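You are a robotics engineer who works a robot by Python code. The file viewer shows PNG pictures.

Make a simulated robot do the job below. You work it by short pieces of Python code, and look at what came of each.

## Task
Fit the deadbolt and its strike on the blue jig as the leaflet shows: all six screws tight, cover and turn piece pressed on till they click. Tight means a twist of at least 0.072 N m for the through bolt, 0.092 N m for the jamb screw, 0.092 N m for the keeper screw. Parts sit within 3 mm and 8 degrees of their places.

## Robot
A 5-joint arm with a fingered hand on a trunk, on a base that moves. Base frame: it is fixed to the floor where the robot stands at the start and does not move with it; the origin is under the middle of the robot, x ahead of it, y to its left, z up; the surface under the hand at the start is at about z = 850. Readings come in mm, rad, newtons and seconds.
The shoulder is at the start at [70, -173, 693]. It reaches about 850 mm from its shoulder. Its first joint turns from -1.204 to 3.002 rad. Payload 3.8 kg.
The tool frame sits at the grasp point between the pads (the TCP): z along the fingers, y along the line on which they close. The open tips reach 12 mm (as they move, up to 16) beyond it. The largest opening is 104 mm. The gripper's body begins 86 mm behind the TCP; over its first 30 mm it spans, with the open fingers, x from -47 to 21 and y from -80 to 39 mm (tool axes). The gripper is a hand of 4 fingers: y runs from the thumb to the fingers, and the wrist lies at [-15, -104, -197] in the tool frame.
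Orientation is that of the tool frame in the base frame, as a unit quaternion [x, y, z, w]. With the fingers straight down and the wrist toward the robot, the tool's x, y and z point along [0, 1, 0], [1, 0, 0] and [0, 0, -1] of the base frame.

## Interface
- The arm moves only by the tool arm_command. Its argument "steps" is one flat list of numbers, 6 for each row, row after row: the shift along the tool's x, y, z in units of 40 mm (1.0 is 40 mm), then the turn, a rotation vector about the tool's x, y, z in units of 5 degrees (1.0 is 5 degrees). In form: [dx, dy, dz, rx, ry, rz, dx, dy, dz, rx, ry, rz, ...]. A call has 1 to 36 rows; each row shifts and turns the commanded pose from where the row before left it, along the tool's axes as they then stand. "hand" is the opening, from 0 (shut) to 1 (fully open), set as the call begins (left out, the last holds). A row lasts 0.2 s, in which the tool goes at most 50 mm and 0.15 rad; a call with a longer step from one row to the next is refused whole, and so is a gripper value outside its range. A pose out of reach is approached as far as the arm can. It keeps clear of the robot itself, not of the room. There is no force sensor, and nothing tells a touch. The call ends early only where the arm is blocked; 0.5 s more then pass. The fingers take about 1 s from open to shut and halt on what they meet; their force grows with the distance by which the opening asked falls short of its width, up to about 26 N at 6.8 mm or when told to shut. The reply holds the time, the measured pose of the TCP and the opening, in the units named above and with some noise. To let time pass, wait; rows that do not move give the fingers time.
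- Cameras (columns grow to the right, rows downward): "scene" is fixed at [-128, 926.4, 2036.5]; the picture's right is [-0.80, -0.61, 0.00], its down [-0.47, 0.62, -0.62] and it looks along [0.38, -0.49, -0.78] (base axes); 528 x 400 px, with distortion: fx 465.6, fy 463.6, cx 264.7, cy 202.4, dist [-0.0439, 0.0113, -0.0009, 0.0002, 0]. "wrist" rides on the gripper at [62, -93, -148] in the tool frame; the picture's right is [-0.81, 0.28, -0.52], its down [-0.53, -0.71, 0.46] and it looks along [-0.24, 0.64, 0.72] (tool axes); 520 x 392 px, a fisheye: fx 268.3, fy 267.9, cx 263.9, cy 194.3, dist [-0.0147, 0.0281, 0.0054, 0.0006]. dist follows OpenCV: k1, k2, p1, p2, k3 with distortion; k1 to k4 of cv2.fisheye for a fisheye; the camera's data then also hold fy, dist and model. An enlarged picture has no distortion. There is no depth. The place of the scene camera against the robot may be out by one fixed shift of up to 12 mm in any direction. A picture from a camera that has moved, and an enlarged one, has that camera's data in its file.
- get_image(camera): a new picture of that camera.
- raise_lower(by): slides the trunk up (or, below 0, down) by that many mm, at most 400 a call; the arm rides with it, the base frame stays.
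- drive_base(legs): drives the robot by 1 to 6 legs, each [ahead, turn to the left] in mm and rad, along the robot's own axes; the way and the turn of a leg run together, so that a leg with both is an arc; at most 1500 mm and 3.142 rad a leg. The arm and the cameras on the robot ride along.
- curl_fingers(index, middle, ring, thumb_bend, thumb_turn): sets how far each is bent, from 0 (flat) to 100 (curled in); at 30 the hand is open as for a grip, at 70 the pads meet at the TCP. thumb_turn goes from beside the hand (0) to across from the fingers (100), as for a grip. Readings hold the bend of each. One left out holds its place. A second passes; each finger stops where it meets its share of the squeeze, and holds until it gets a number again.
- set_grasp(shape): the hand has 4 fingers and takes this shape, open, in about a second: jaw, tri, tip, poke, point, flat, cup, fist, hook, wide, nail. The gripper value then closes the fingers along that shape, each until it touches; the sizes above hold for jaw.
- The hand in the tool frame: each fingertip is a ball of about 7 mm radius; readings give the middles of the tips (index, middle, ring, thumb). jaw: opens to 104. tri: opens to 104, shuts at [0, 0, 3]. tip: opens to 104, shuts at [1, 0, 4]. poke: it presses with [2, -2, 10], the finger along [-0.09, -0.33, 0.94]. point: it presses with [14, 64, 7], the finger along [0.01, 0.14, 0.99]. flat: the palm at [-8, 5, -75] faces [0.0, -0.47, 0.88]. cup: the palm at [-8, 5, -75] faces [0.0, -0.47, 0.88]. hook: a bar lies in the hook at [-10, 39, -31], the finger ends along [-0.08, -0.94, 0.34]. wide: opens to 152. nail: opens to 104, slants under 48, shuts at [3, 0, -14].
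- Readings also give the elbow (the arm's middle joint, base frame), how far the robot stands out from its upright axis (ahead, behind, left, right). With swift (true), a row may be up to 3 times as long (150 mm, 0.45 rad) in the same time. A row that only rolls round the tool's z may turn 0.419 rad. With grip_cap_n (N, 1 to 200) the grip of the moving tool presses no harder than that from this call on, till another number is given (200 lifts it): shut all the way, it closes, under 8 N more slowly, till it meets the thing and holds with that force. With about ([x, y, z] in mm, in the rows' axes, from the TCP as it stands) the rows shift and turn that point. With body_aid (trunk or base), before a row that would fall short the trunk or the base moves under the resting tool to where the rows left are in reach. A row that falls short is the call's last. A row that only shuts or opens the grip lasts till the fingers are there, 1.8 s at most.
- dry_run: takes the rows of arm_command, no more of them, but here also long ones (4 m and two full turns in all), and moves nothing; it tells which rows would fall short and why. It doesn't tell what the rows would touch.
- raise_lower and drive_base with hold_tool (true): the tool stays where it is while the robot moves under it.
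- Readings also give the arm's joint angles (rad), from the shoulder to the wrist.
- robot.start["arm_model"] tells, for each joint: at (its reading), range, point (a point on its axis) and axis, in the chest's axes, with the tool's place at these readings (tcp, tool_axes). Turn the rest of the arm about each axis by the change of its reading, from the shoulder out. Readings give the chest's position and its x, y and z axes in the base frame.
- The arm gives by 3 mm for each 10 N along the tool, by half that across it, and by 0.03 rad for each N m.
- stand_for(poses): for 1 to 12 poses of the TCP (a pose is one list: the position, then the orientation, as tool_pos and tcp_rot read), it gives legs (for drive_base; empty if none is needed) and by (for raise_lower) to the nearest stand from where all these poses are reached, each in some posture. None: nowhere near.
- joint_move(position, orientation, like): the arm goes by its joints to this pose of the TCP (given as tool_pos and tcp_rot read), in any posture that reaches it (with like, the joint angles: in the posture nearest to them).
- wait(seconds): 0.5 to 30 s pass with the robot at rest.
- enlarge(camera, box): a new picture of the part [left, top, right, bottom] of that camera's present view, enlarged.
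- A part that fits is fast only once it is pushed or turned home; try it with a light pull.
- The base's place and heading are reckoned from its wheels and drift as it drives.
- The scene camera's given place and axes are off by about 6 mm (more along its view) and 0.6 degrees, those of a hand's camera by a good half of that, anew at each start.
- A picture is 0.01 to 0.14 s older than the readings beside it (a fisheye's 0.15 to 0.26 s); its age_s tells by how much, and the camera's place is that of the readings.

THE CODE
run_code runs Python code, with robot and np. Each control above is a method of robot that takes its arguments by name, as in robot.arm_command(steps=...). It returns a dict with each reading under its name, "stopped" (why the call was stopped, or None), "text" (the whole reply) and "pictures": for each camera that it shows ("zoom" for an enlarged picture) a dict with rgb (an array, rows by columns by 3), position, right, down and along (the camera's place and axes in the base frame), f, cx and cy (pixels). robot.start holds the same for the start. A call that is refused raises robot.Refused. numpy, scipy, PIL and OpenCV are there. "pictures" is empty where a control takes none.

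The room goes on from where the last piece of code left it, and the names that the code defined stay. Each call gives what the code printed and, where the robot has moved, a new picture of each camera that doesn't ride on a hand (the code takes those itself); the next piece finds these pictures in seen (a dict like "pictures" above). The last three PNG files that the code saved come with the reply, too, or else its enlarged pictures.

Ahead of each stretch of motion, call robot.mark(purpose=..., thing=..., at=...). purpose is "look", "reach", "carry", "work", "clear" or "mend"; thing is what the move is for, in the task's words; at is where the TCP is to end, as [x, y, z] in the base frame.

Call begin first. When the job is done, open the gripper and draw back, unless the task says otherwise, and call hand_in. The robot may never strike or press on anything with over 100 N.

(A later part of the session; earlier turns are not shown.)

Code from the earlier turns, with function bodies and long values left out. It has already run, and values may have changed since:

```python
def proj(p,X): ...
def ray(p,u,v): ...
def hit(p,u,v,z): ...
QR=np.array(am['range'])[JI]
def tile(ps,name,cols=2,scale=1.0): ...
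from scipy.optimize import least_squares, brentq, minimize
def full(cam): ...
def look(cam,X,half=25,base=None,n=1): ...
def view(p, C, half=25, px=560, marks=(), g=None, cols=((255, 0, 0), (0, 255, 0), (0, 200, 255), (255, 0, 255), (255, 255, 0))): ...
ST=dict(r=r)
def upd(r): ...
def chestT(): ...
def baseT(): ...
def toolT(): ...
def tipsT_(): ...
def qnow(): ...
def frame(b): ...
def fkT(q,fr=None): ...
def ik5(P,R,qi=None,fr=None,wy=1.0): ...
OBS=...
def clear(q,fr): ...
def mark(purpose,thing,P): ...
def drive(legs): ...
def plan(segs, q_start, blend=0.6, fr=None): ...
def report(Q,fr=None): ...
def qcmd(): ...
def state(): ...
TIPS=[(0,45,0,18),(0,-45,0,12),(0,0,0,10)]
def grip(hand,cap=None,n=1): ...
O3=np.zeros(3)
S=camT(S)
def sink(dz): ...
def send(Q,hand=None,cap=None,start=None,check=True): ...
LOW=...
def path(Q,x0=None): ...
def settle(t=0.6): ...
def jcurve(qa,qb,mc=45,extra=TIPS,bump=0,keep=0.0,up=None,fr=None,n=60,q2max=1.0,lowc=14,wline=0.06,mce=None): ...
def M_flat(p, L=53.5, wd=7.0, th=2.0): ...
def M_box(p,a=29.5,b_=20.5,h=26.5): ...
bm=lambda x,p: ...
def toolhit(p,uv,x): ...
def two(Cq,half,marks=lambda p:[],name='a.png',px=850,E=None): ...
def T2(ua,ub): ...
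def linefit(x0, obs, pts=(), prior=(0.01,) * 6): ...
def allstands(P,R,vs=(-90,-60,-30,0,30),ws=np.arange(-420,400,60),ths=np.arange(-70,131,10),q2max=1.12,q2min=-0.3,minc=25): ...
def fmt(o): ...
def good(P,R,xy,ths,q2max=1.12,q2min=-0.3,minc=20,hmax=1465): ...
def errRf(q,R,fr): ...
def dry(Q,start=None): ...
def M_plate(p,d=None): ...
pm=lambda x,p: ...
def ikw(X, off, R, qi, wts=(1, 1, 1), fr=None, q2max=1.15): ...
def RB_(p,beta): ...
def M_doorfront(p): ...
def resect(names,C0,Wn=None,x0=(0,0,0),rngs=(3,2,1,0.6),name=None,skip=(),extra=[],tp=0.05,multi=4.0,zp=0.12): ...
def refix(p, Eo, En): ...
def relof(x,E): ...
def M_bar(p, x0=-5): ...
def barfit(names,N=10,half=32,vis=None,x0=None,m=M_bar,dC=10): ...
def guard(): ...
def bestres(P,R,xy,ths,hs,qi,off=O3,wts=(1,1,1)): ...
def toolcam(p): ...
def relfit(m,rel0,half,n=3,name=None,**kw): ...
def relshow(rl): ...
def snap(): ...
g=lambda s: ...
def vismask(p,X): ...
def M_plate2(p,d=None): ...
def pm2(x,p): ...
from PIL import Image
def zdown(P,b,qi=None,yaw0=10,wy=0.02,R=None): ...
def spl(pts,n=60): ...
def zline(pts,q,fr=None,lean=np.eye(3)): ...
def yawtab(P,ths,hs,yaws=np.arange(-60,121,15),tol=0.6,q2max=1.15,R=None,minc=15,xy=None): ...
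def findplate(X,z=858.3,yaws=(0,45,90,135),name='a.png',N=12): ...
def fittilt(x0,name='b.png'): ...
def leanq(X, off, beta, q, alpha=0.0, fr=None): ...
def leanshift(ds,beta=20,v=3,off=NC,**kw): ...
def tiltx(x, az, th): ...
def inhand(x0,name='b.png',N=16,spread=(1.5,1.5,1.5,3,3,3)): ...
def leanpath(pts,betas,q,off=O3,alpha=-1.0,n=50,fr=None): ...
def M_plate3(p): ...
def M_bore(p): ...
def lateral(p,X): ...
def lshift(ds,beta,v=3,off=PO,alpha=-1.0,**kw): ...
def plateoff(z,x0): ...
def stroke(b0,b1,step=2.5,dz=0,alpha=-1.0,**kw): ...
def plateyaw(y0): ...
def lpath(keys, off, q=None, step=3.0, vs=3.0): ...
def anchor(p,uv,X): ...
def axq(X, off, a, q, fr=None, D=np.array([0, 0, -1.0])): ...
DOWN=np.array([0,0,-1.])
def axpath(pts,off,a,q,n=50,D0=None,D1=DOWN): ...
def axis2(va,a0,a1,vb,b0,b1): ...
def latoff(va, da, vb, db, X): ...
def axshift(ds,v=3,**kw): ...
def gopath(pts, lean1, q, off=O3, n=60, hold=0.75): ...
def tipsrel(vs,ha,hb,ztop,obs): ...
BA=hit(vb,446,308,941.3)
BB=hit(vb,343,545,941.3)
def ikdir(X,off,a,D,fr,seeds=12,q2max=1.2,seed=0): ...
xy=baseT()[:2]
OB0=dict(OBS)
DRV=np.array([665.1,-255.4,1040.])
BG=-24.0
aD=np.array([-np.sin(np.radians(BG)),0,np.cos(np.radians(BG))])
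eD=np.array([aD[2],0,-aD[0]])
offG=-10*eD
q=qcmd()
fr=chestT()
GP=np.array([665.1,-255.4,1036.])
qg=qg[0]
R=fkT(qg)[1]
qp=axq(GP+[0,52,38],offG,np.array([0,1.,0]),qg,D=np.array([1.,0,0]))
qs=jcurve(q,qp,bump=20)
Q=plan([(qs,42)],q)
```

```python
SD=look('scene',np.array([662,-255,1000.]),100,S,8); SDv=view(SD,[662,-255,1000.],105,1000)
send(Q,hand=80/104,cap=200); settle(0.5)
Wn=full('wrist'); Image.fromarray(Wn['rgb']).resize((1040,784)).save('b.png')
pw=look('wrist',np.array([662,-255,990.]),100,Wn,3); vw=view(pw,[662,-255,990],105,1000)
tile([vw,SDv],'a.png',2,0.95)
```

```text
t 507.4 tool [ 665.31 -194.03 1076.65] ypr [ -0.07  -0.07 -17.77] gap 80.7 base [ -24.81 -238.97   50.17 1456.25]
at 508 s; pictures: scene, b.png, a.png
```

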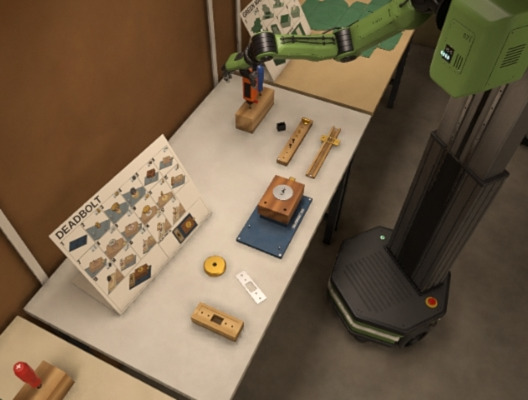

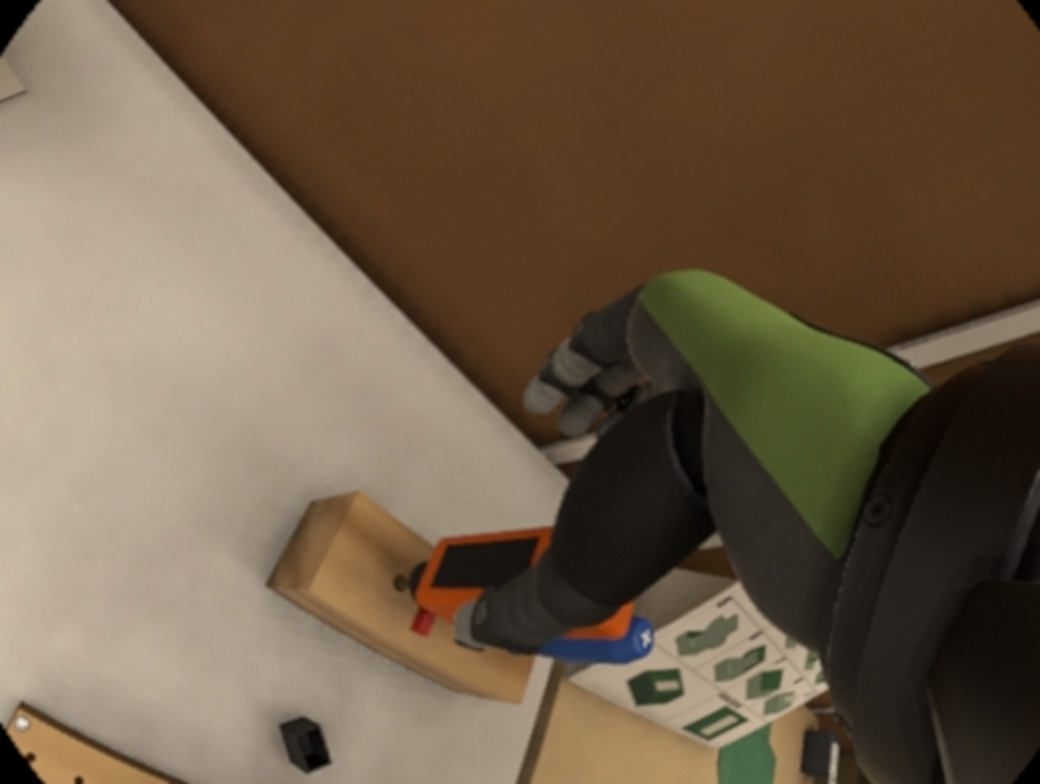

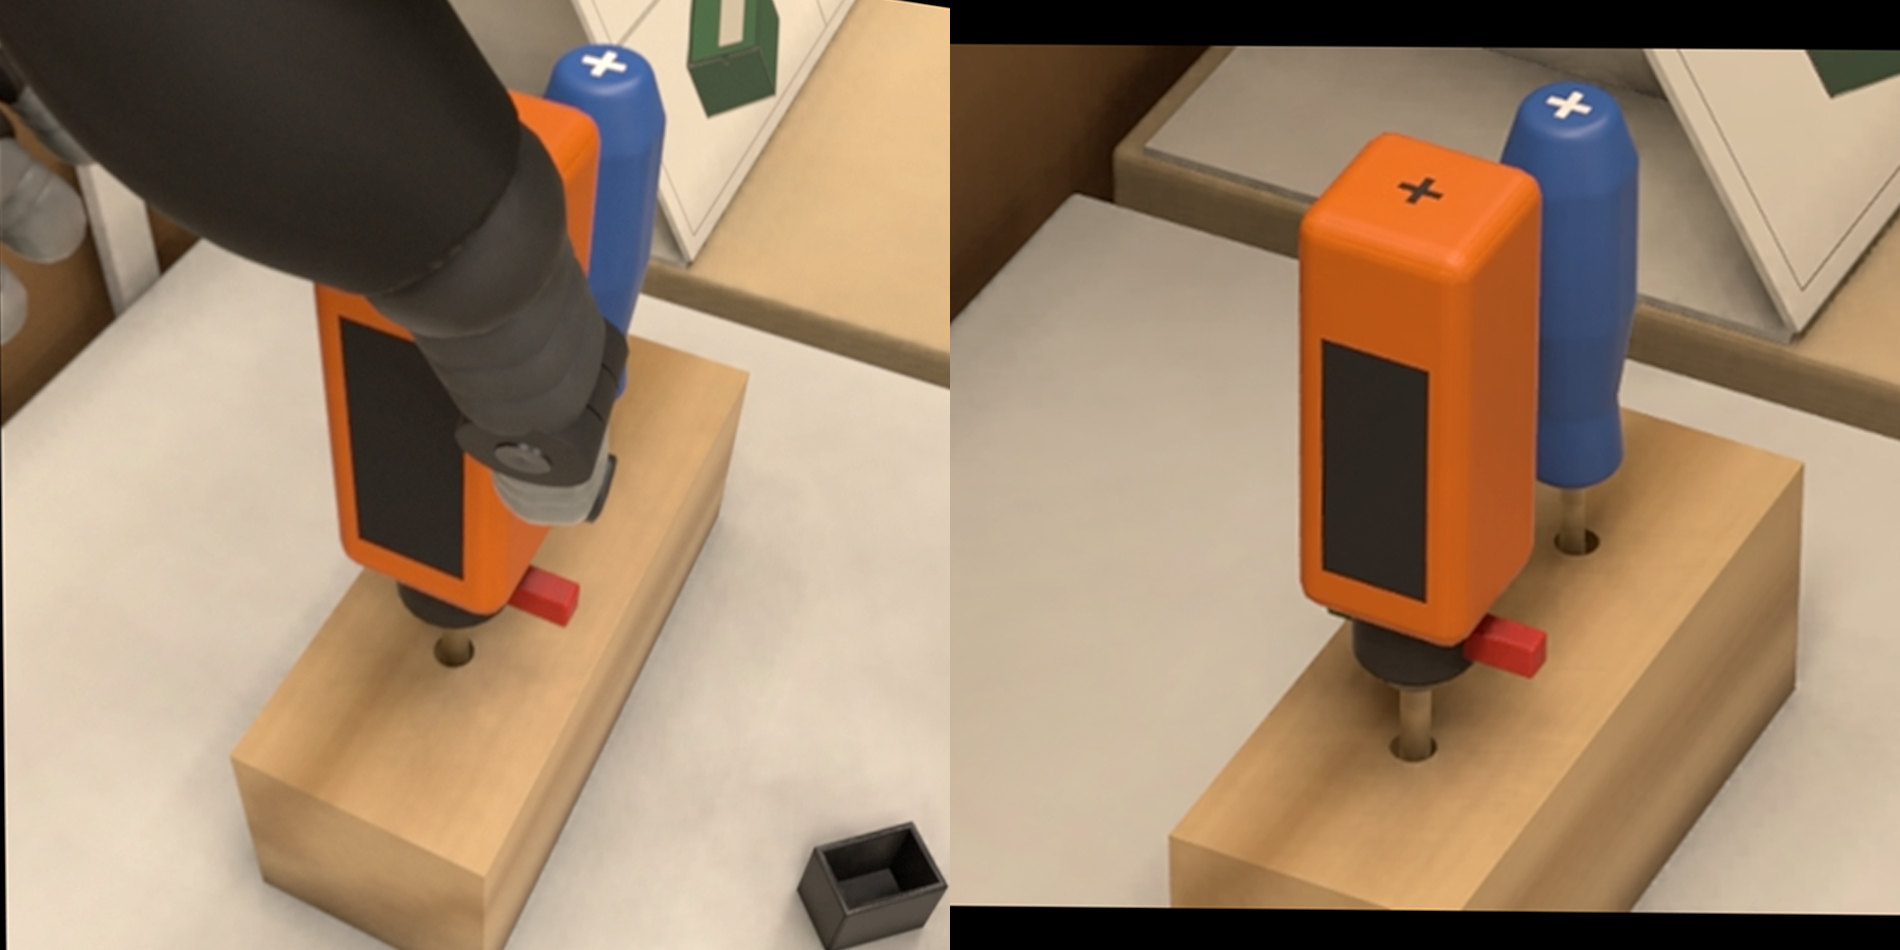

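```python
s=1/0.95
def W_(u,v): return (u*s,v*s)
def S_(u,v): return ((u-950)*s,v*s)
print('hole',hit(SDv,*S_(1413,747),920),hit(vw,*W_(454,651),920))
print('stand corner',hit(SDv,*S_(1170,836),920),hit(vw,*W_(232,756),920))
print('stand corner2',hit(SDv,*S_(1803,463),920),hit(vw,*W_(749,373),920))
print('stand foot',hit(SDv,*S_(1796,688),850),hit(vw,*W_(264,880),850))
def hitw(p,u,v,w):
    d=ray(p,u,v); return p['position']+d*(w-p['position'][1])/d[1]
for wf in (-235.4,-233.4):
  print(wf,[hitw(SDv,*S_(*x),wf).round(1) for x in ((1323,338),(1429,371),(1426,603),(1322,569))])
  print(wf,[hitw(vw,*W_(*x),wf).round(1) for x in ((339,317),(464,581),(360,539))])
print('top',hitw(SDv,*S_(1420,190),-255.4))
for x in ((1300,400),(1539,400)):
    d=ray(SDv,*S_(*x)); n=np.array([-d[1],d[0]]); n/=np.linalg.norm(n); print((SDv['position'][:2]-[665.1,-255.4])@n,n)
print(toolT()[0],ST['cmd'][0])
```

```text
hole [ 665.345 -255.799  920.   ] [ 667.371 -253.724  920.   ]
stand corner [ 699.853 -203.273  920.   ] [ 701.99  -201.744  920.   ]
stand corner2 [ 630.314 -392.581  920.   ] [ 632.076 -389.981  920.   ]
stand foot [ 630.305 -393.558  850.   ] [ 702.75  -201.831  850.   ]
-235.4 [array([ 676.7, -235.4, 1045.6]), array([ 651. , -235.4, 1045.4]), array([ 651.7, -235.4,  981.3]), array([ 677.5, -235.4,  981.7])]
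-235.4 [array([ 680.3, -235.4, 1043.6]), array([ 654.8, -235.4,  978.5]), array([ 680.7, -235.4,  978.7])]
-233.4 [array([ 675.6, -233.4, 1047.3]), array([ 650. , -233.4, 1047. ]), array([ 650.7, -233.4,  983.1]), array([ 676.5, -233.4,  983.5])]
-233.4 [array([ 678.9, -233.4, 1045.7]), array([ 653.7, -233.4,  981.4]), array([ 679.3, -233.4,  981.7])]
top [ 663.293 -255.4   1076.471]
24.765503591112147 [0.883 0.47 ]
-27.729336465928906 [0.901 0.434]
[ 665.195 -193.603 1076.55 ] [ 665.1   -193.455 1075.051]
at 508 s; pictures: none, as the robot has not moved
```

```python
GP=np.array([665.6,-253.4,1035.])
yT=np.array([0,1.,0]); vD=np.array([1.,0,0])
q=qcmd(); qs=axpath([GP+[0,22,13],GP],offG,yT,q,n=20,D1=vD); Q=plan([(qs,18)],q); report(Q)
mark('reach','power driver',fkT(Q[-1])[0])
send(Q,hand=62/104); settle(0.5); print(ST['r']['fingertips'],tipsT_().round(1))
Wn=full('wrist'); pw=look('wrist',np.array([662,-255,1010.]),70,Wn,2); vw=view(pw,[662,-255,1010],75,900)
ps=look('scene',np.array([662,-255,1020.]),70,S,4); tile([vw,view(ps,[662,-255,1020],75,900)],'a.png',2)
```

```text
rows 5 clear (8, 'drv') end [ 665.6 -243.4 1035.3] [ -0.    -0.   -21.81] [ 0.14  0.72  1.56 -1.52  0.71]
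t 509.2 tool [ 667.29 -243.06 1034.35] ypr [ -0.25   0.05 -21.74] gap 62.0 base [ -25.79 -239.29   50.17 1457.05]
[[5.9, 38.1, 3.4], [-11.0, 37.8, 3.7], [-27.5, 39.1, 0.1], [0.1, -39.4, 3.0]] [[ 705.5 -238.7 1029.4]
 [ 705.1 -254.5 1035.5]
 [ 706.3 -268.4 1045.1]
 [ 627.9 -243.7 1031.7]]
at 510 s; pictures: scene, a.png
```

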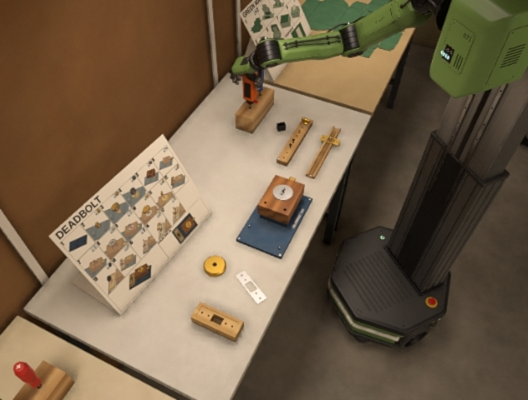

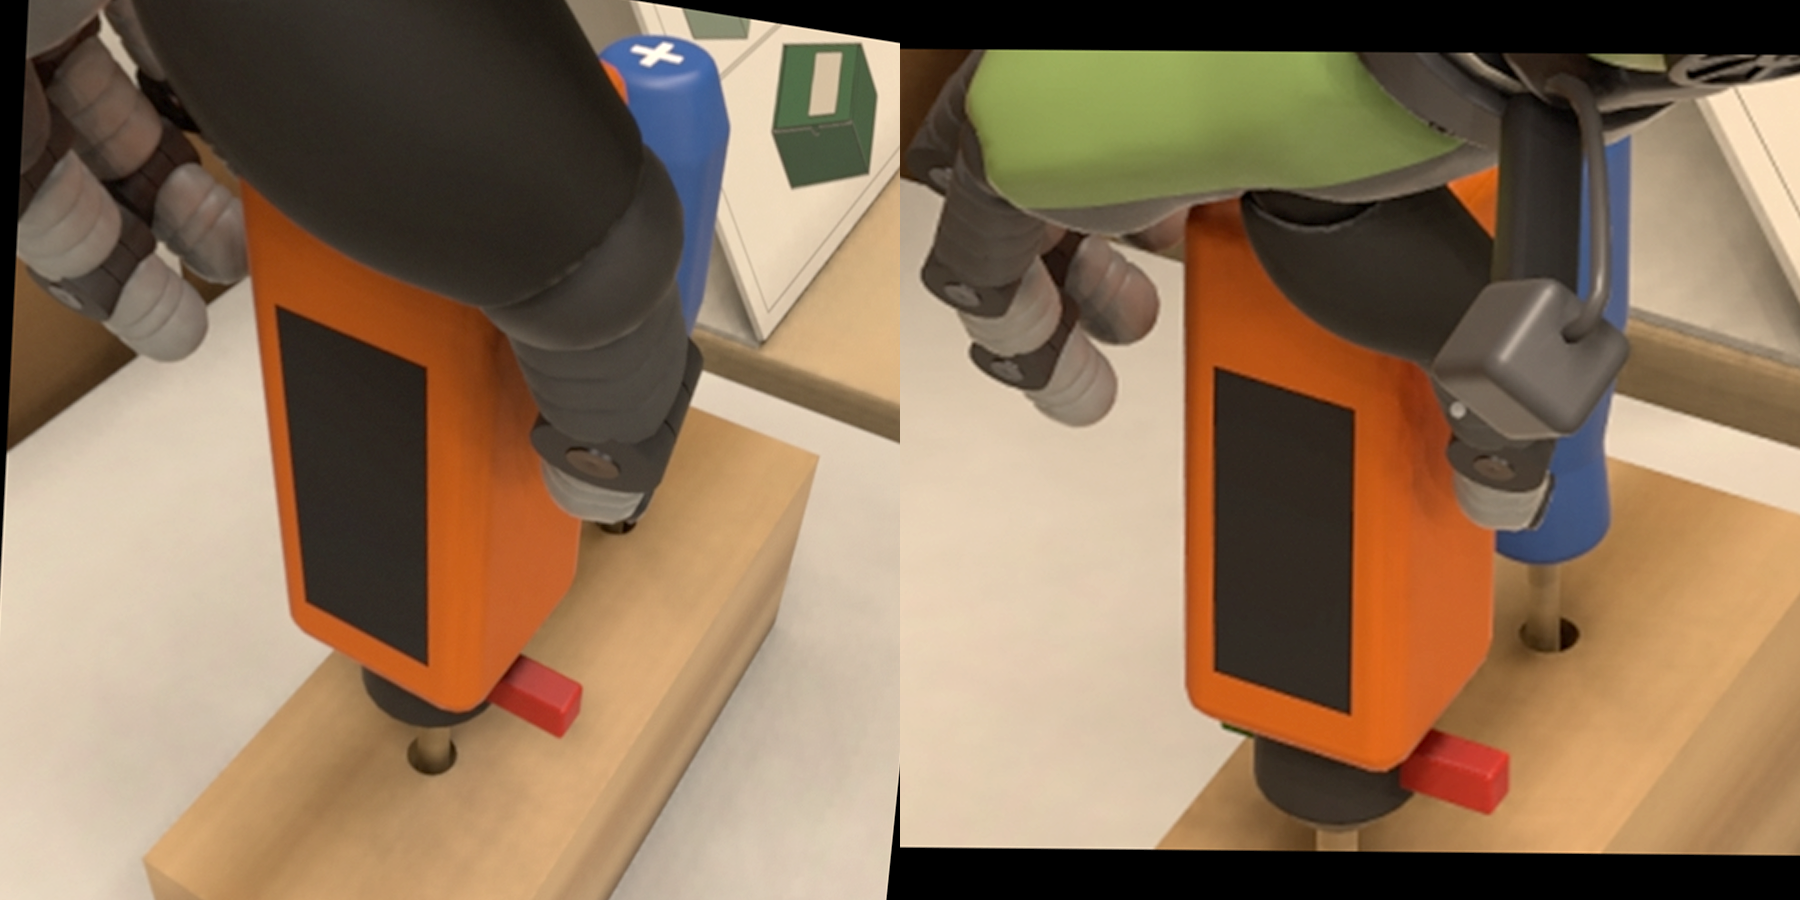

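```python
grip(0,cap=200); settle(0.7); print(ST['r']['finger_gap'],ST['r']['fingertips'],tipsT_().round(1))
Wn=full('wrist'); pw=look('wrist',np.array([662,-255,1000.]),80,Wn,2); vw=view(pw,[662,-255,1000],85,900)
ps=look('scene',np.array([662,-255,1000.]),80,S,4); vsn=view(ps,[662,-255,1000],85,900); tile([vw,vsn],'a.png',2)
```

```text
t 511.2 tool [ 667.37 -242.67 1034.15] ypr [ -0.25   0.05 -21.74] gap 36.3 base [ -25.64 -239.01   50.17 1457.05]
[[5.1, 23.0, 3.9], [-10.3, 23.3, 2.5], [-27.7, 23.6, -0.1], [1.1, -28.4, 2.6]] [58.0, 58.0, 58.0, 55.0, 100.0]
32.2 [[5.0, 22.8, 4.6], [-11.2, 22.4, 4.3], [-28.6, 22.5, 0.0], [1.1, -28.4, 2.6]] [[ 690.2 -239.5 1029.5]
 [ 689.7 -254.3 1035.9]
 [ 689.7 -268.8 1046.5]
 [ 638.9 -242.1 1032.8]]
at 512 s; pictures: scene, a.png
```

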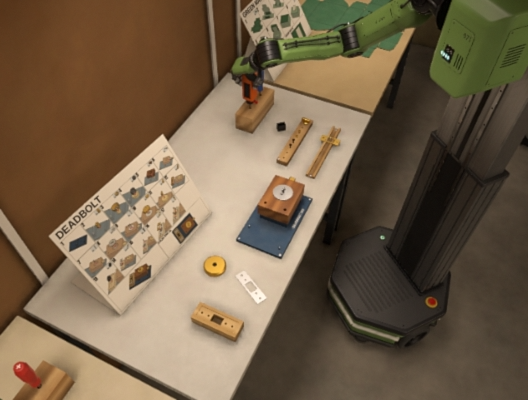

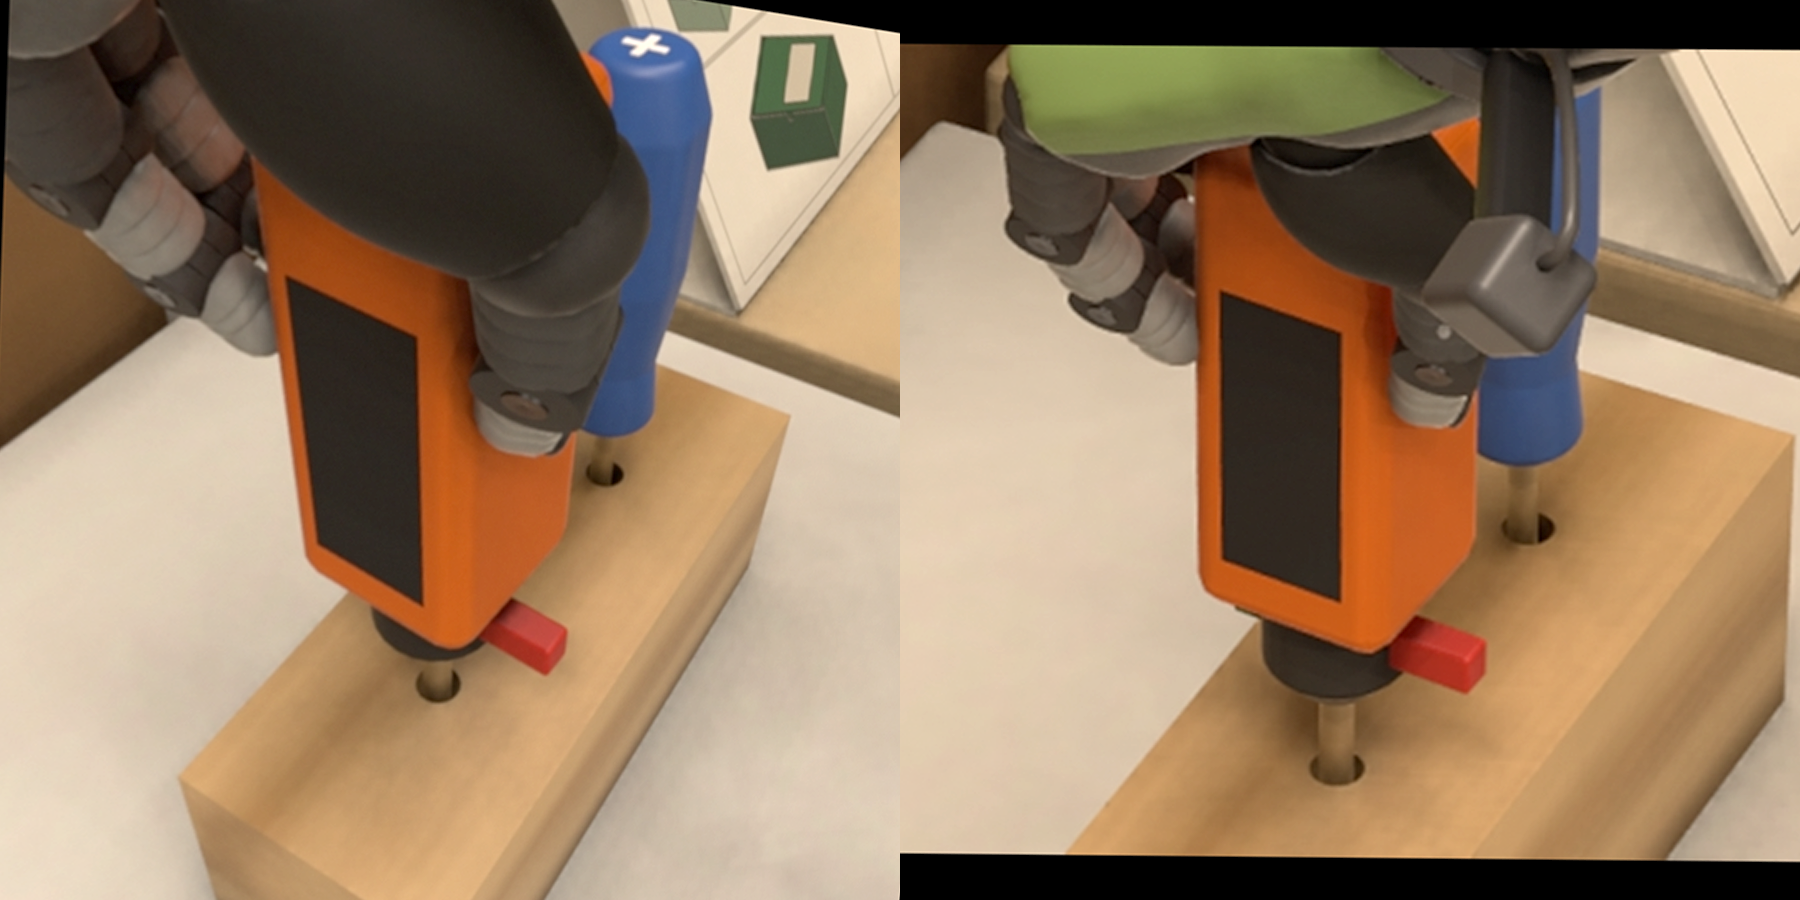

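```python
Pc,Rc_=ST['cmd']; DGRASP=(Pc.copy(),Rc_.copy(),ik5(Pc,Rc_,qnow()))
a=Rc_.T@DOWN; off=(np.array([666.6,-253.6,920.])-Pc)@Rc_; print(a,off)
mark('carry','power driver',Pc+[0,0,75])
axshift([[0,0,5],[0,0,10],[0,0,60]],v=12); settle(0.5); print(ST['r']['finger_gap'],ST['r']['fingertips'])
Wn=full('wrist'); pw=look('wrist',np.array([665,-255,975.]),70,Wn,2); vw=view(pw,[665,-255,975],75,900)
ps=look('scene',np.array([665,-255,975.]),70,S,4); vsn=view(ps,[665,-255,975],75,900); tile([vw,vsn],'a.png',2)
```

```text
[0.381 0.    0.925] [ 34.451   1.    110.488]
t 514.3 tool [ 667.76 -244.79 1110.05] ypr [-11.41  -4.28 -21.35] gap 30.9 base [ -25.97 -238.64   50.17 1457.05]
30.9 [[5.0, 22.8, 4.6], [-11.2, 22.4, 4.3], [-28.2, 23.5, 0.5], [0.2, -28.9, 3.2]]
at 515 s; pictures: scene, a.png
```

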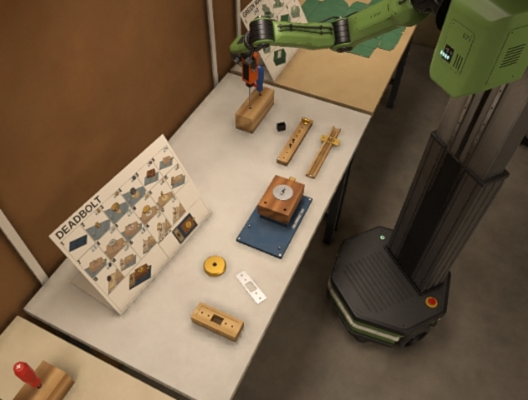

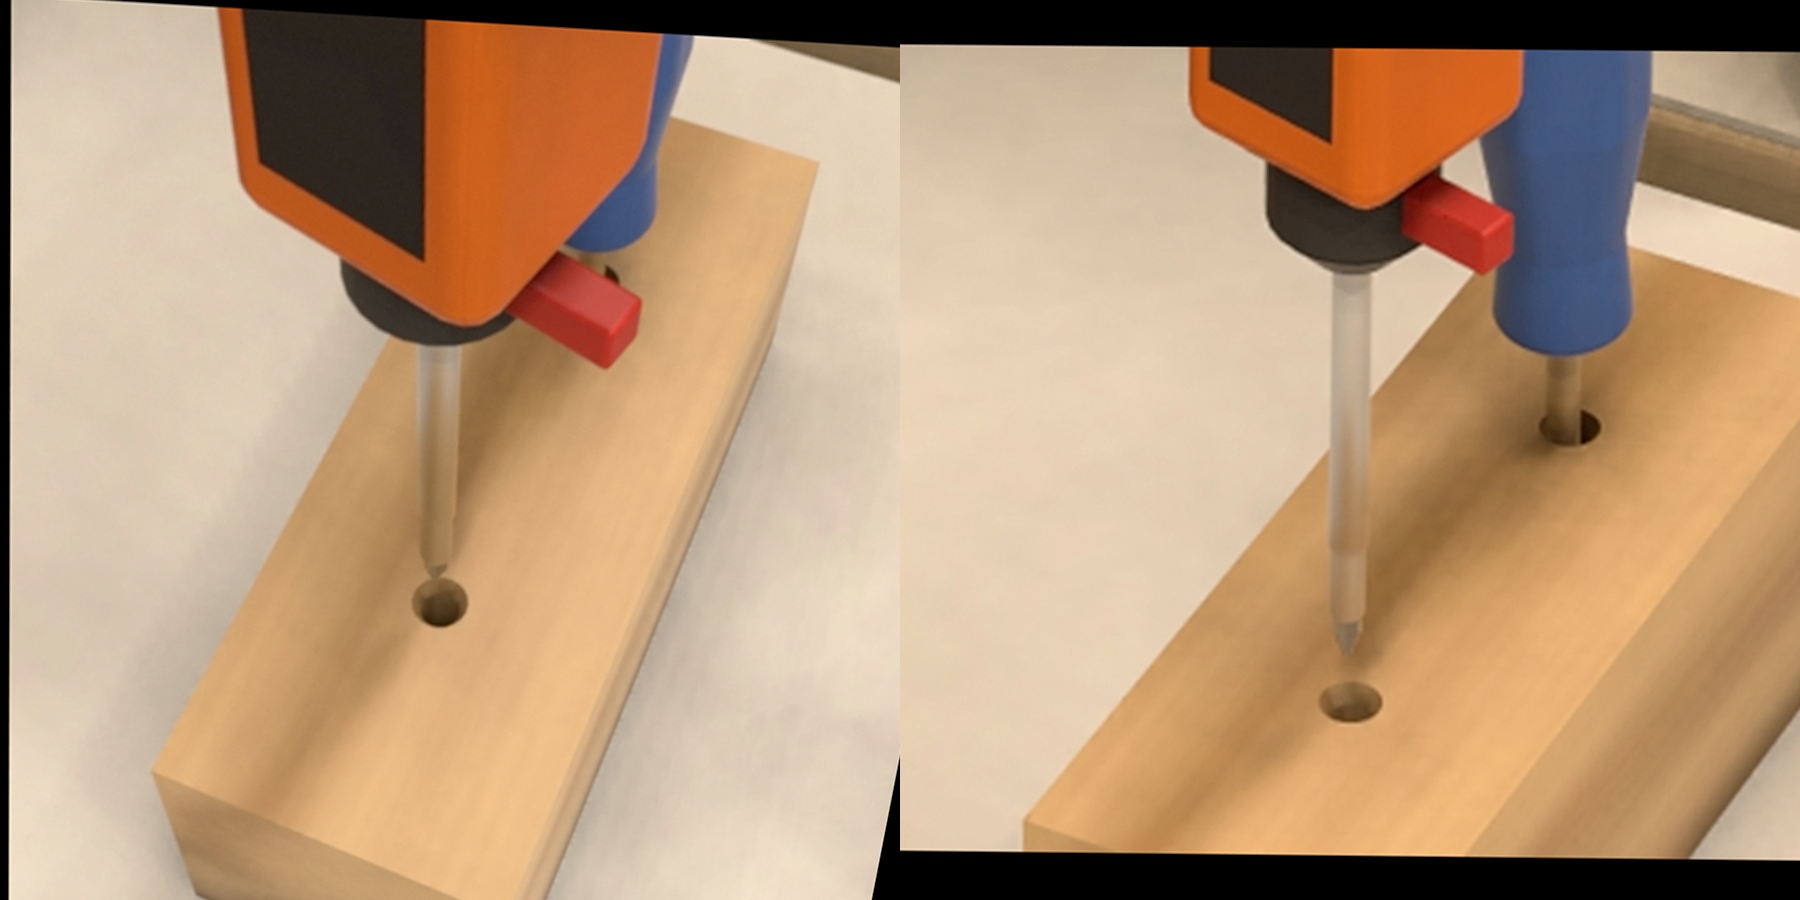

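```python
off=off+65*a; DTIP=off.copy(); DAX=a.copy(); print(off)
q=qcmd()
qs=axpath([[630,-222,945],[520,-90,975],[410,45,975],BA+[1,0.5,20]],off,a,q); qs2=axpath([BA+[1,0.5,7]],off,a,qs[-1],n=6)
Q=plan([(qs,34),(qs2,7)],q); report(Q); print(np.array([np.r_[fkT(x)[0]+fkT(x)[1]@off,x] for x in Q]).round(2))
```

```text
[ 59.191   1.    170.595]
rows 21 clear (85, 'drv') end [ 382.    61.1 1128.6] [88.72 21.8  -0.49] [ 0.17 -0.16  2.22 -1.67 -0.84]
[[ 660.08 -247.8   933.3     0.28    0.75    1.65   -1.82    0.74]
 [ 643.65 -233.55  939.79    0.25    0.74    1.75   -1.85    0.71]
 [ 625.61 -217.39  946.39    0.23    0.72    1.85   -1.87    0.65]
 [ 609.68 -201.72  951.62    0.21    0.69    1.94   -1.88    0.59]
 [ 595.44 -186.39  955.79    0.19    0.67    2.01   -1.87    0.52]
 [ 582.   -170.88  959.37    0.18    0.64    2.07   -1.87    0.45]
 [ 568.9  -154.88  962.62    0.18    0.6     2.12   -1.85    0.37]
 [ 555.85 -138.21  965.75    0.18    0.56    2.16   -1.84    0.28]
 [ 542.59 -120.75  968.93    0.18    0.51    2.2    -1.83    0.19]
 [ 528.99 -102.46  972.35    0.19    0.45    2.23   -1.83    0.09]
 [ 514.89  -83.39  976.17    0.2     0.39    2.26   -1.82   -0.02]
 [ 500.28  -63.72  980.24    0.21    0.32    2.28   -1.82   -0.13]
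 [ 485.16  -43.67  984.02    0.23    0.25    2.3    -1.83   -0.24]
 [ 469.51  -23.47  986.77    0.24    0.17    2.3    -1.83   -0.35]
 [ 453.25   -3.3   987.62    0.25    0.09    2.3    -1.82   -0.46]
 [ 436.19   16.74  985.47    0.25    0.02    2.3    -1.81   -0.58]
 [ 418.28   36.24  978.82    0.24   -0.06    2.28   -1.78   -0.69]
 [ 402.48   52.13  969.19    0.22   -0.12    2.26   -1.74   -0.78]
 [ 393.84   60.33  961.32    0.2    -0.16    2.24   -1.72   -0.83]
 [ 392.18   61.85  954.62    0.18   -0.16    2.23   -1.69   -0.84]
 [ 392.18   61.85  948.3     0.17   -0.16    2.22   -1.67   -0.84]]
at 515 s; pictures: scene
```

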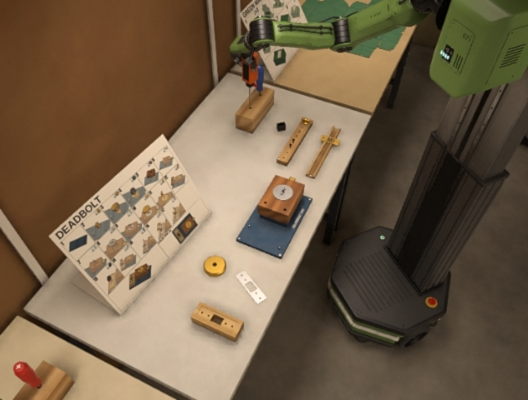

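```python
qs2=axpath([BA+[1,0.5,11]],off,a,qs[-1],n=6); Q=plan([(qs,34),(qs2,8)],q)
mark('carry','power driver',fkT(Q[-1])[0])
send(Q); settle(0.5); print(ST['r']['finger_gap'],ST['r']['fingertips'])
ST['E']=(toolT()[0],np.zeros(6))
vs=two(np.array([391,66,975]),55,px=900)
```

```text
t 519.8 tool [ 380.28   60.46 1132.95] ypr [88.92 21.44 -0.51] gap 31.8 base [ -23.34 -238.24   50.17 1456.45]
31.8 [[7.0, 23.5, 4.1], [-11.2, 22.4, 4.3], [-27.1, 23.2, -0.6], [0.2, -28.9, 3.2]]
at 520 s; pictures: scene, a.png
```

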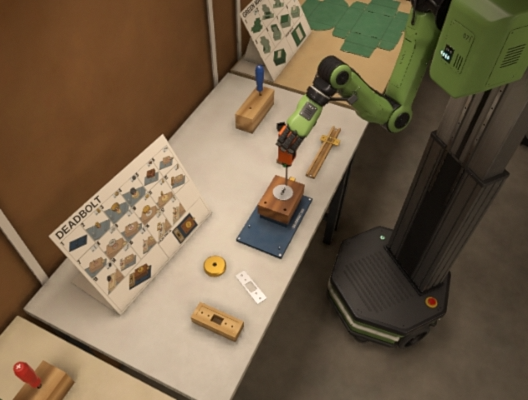

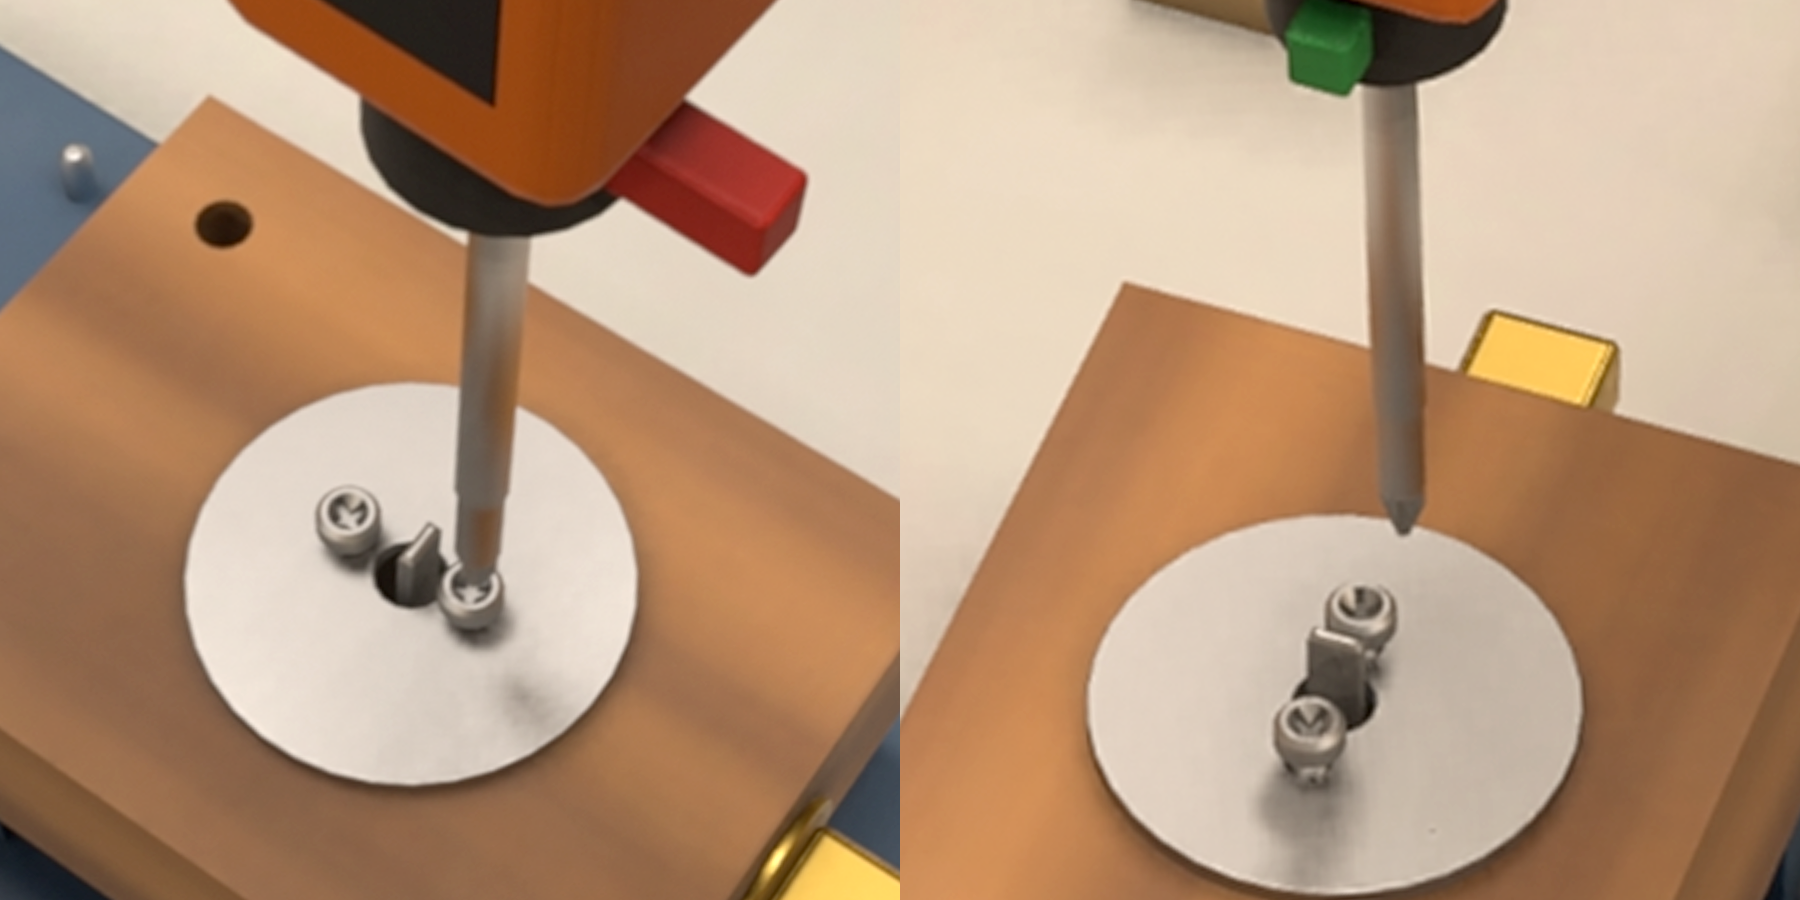

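```python
va,vb=vs; va=anchor(va,(471,592),BA); print(proj(va,BB),proj(vb,np.array([BA,BB])))
Tp,ax=axis2(va,(476,580),(499,240),vb,(503,532),(490,90))
Pc,Rc_=ST['cmd']; print(ax@Rc_,(Tp-Pc)@Rc_,Tp-BA, a,off)
```

```text
[[344.318 517.303]] [[461.395 601.978]
 [409.684 721.36 ]]
tip [387.32  58.29 953.34] [0.55 0.55] dir [-0.028  0.009 -1.   ]
[0.407 0.008 0.914] [ 63.221  -2.66  167.811] [-3.861 -3.06  12.041] [0.381 0.    0.925] [ 59.191   1.    170.595]
at 520 s; pictures: none, as the robot has not moved
```

```python
a=ax@Rc_; off=(Tp-Pc)@Rc_; q=ik5(Pc,Rc_,qnow())
qs=axpath([BA+[-0.5,-0.4,6],BA+[0,0,2.2]],off,a,q,n=12); Q=plan([(qs,7)],q); report(Q)
send(Q); settle(0.5)
vs=two(np.array([391,64,947]),20,px=800)
```

```text
rows 4 clear (248, 'table') end [ 380.6   65.1 1122.5] [91.8  23.3   0.27] [ 0.15 -0.18  2.21 -1.64 -0.91]
Traceback (most recent call last):
  File "code360", line 3, in <module>
    send(Q); settle(0.5)
    ~~~~^^^
  File "code54", line 20, in send
    if not t.startswith('every'): raise RuntimeError(t)
                                  ^^^^^^^^^^^^^^^^^^^^^
RuntimeError: would fall short: row 4 (row 4: the arm would meet the robot's body; short by 5.0 mm and 0.0 rad; no clear posture reaches the last pose from here; with body_aid the robot looks for a place from which the rows are in reach)
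fingertips at the last pose, as now bent (base frame): [[361.0, 155.0, 1115.0], [377.0, 159.0, 1123.0], [389.0, 162.0, 1133.0], [378.0, 107.0, 1119.0]]
at 520 s; pictures: scene
```

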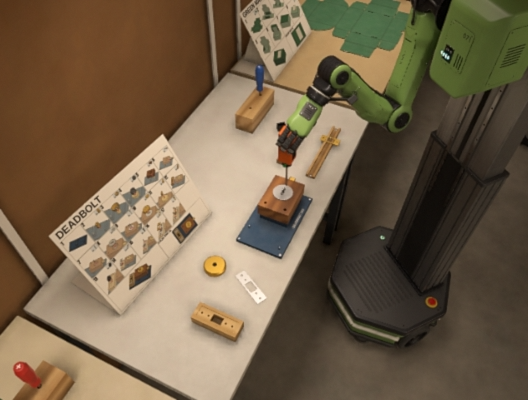

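```python
b=baseT(); HOLED=np.array([665.3,-255.6,920.])
for th in (54,56,58,60,64):
    fr=frame([b[0],b[1],th,b[3]]); s=''
    for nm,X in (('A',BA-[0,0,8]),('B',BB-[0,0,8]),('stand+10',HOLED+[0,0,10]),('stand',HOLED-[0,0,65])):
        q_=axq(X,off,a,DGRASP[2] if 'st' in nm else q,fr); P_,R_=fkT(q_,fr); s+=f' |{nm} yaw{np.degrees(np.arctan2(R_[1,1],R_[0,1])):.0f} {q_.round(2)} e{np.linalg.norm(P_+R_@off-X):.1f}'
    print(th,s)
```

```text
54  |A yaw89 [ 0.11 -0.09  2.23 -1.6  -0.78] e0.0 |B yaw91 [ 0.15 -0.12  2.17 -1.59 -0.82] e0.0 |stand+10 yaw-28 [ 0.34  0.8   1.45 -1.94  0.95] e0.0 |stand yaw-13 [ 0.17  0.76  1.45 -1.64  0.88] e0.0
56  |A yaw87 [ 0.1  -0.04  2.25 -1.6  -0.7 ] e0.0 |B yaw90 [ 0.14 -0.07  2.19 -1.59 -0.75] e0.0 |stand+10 yaw-36 [ 0.38  0.82  1.35 -2.    1.04] e0.4 |stand yaw-26 [ 0.23  0.77  1.33 -1.74  1.03] e0.0
58  |A yaw86 [ 0.08  0.01  2.27 -1.61 -0.63] e0.0 |B yaw88 [ 0.13 -0.03  2.21 -1.59 -0.68] e0.0 |stand+10 yaw-36 [ 0.37  0.84  1.31 -2.    1.04] e1.6 |stand yaw-46 [ 0.37  0.77  1.08 -1.86  1.23] e0.0
60  |A yaw85 [ 0.07  0.06  2.28 -1.61 -0.55] e0.0 |B yaw87 [ 0.11  0.03  2.23 -1.6  -0.61] e0.0 |stand+10 yaw-40 [ 0.41  0.86  1.2  -2.    1.05] e3.0 |stand yaw-72 [ 0.62  0.78  0.64 -1.88  1.48] e0.0
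64  |A yaw82 [ 0.04  0.17  2.32 -1.62 -0.39] e0.0 |B yaw84 [ 0.08  0.13  2.27 -1.61 -0.45] e0.0 |stand+10 yaw-101 [ 0.96  0.95  0.21 -1.98  1.74] e0.0 |stand yaw-83 [ 0.78  0.85  0.27 -1.77  1.59] e0.0
at 520 s; pictures: none, as the robot has not moved
```

```python
mark('carry','power driver',toolT()[0])
r=upd(robot.drive_base(legs=[[0.,float(np.radians(6.0))]],hold_tool=True)); print(r['text'][:300]); settle(0.5); state()
q=qcmd(); Pc,Rc_=ST['cmd']; print(q.round(2),Pc+Rc_@off,Rc_@a)
vs=two(np.array([391,66,965]),45,px=900)
```

```text
time_s: 521.7
tool_pos: [370.8, 129.5, 1132.0]
tcp_rot: [-0.085, 0.977, 0.015, 0.193]
finger_gap: 31.1
shape: jaw
bend: [58.0, 58.0, 59.0, 55.0, 100.0]
fingertips: [[7.0, 23.5, 4.1], [-11.2, 22.4, 4.3], [-27.7, 21.8, 0.2], [1.5, -27.8, 2.8]]
joint angles: [0.173, -0.14, 0.0, 2.248, 0.0, -1.695, -0.8
t 522.2 tool [ 379.38   60.53 1132.05] ypr [88.7  21.76 -0.7 ] gap 31.1 base [ -23.4  -238.03   51.52 1456.45]
[ 0.17 -0.14  2.25 -1.69 -0.81] [384.46   58.154 953.54 ] [-0.027  0.005 -1.   ]
at 522 s; pictures: scene, a.png
```

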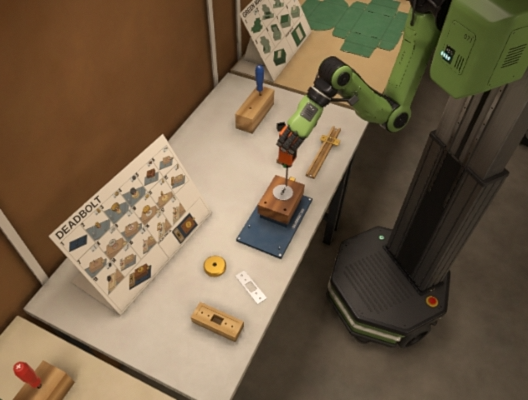

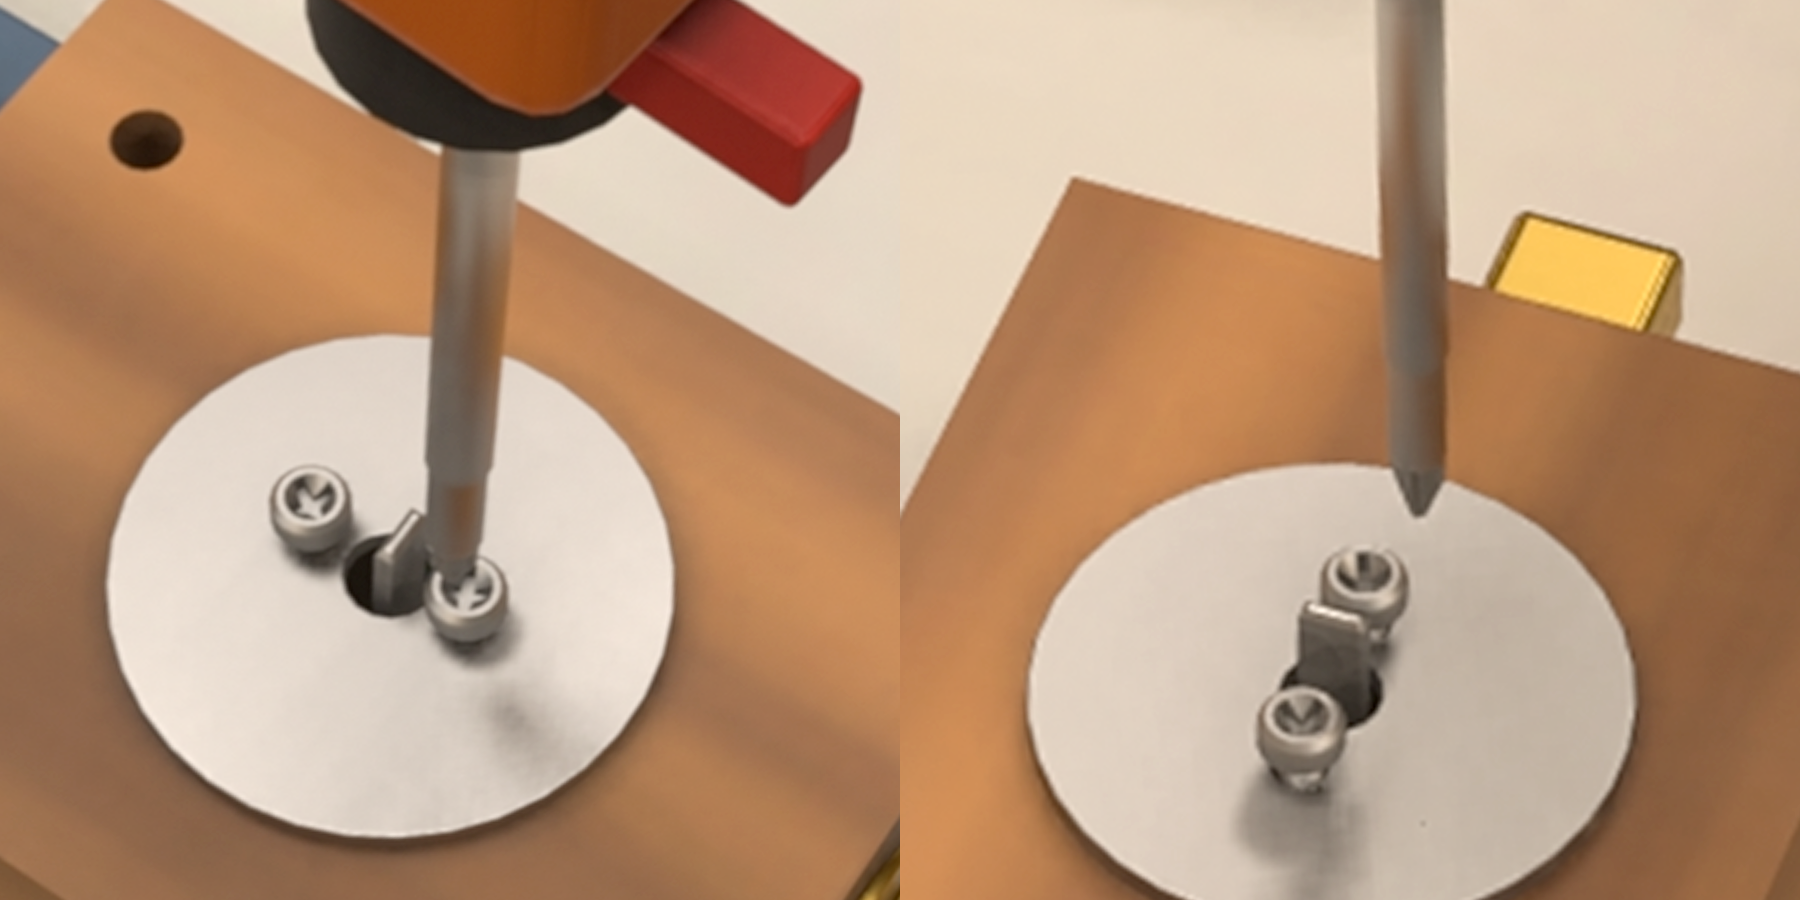

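```python
drive([(0,4.7)]); q=qcmd(); Pc,Rc_=ST['cmd']; print(Pc+Rc_@off)
qs=axpath([BB+[-8,3,10],BB+[0,0,6]],off,a,q,n=20); Q=plan([(qs,14)],q); report(Q)
mark('carry','power driver',fkT(Q[-1])[0])
send(Q); settle(0.5)
vs=two(np.array([390.5,78,962]),40,px=900)
```

```text
base [ -24.948 -239.658   56.307 1456.75 ]
[358.056  91.808 953.303]
rows 3 clear (237, 'table') end [ 379.8   86.  1126.3] [89.63 23.29 -0.61] [ 0.17 -0.06  2.21 -1.64 -0.74]
t 524.5 tool [ 379.61   86.29 1126.55] ypr [89.31 23.27 -0.63] gap 31.1 base [ -24.89 -238.85   56.26 1456.15]
at 525 s; pictures: scene, a.png
```

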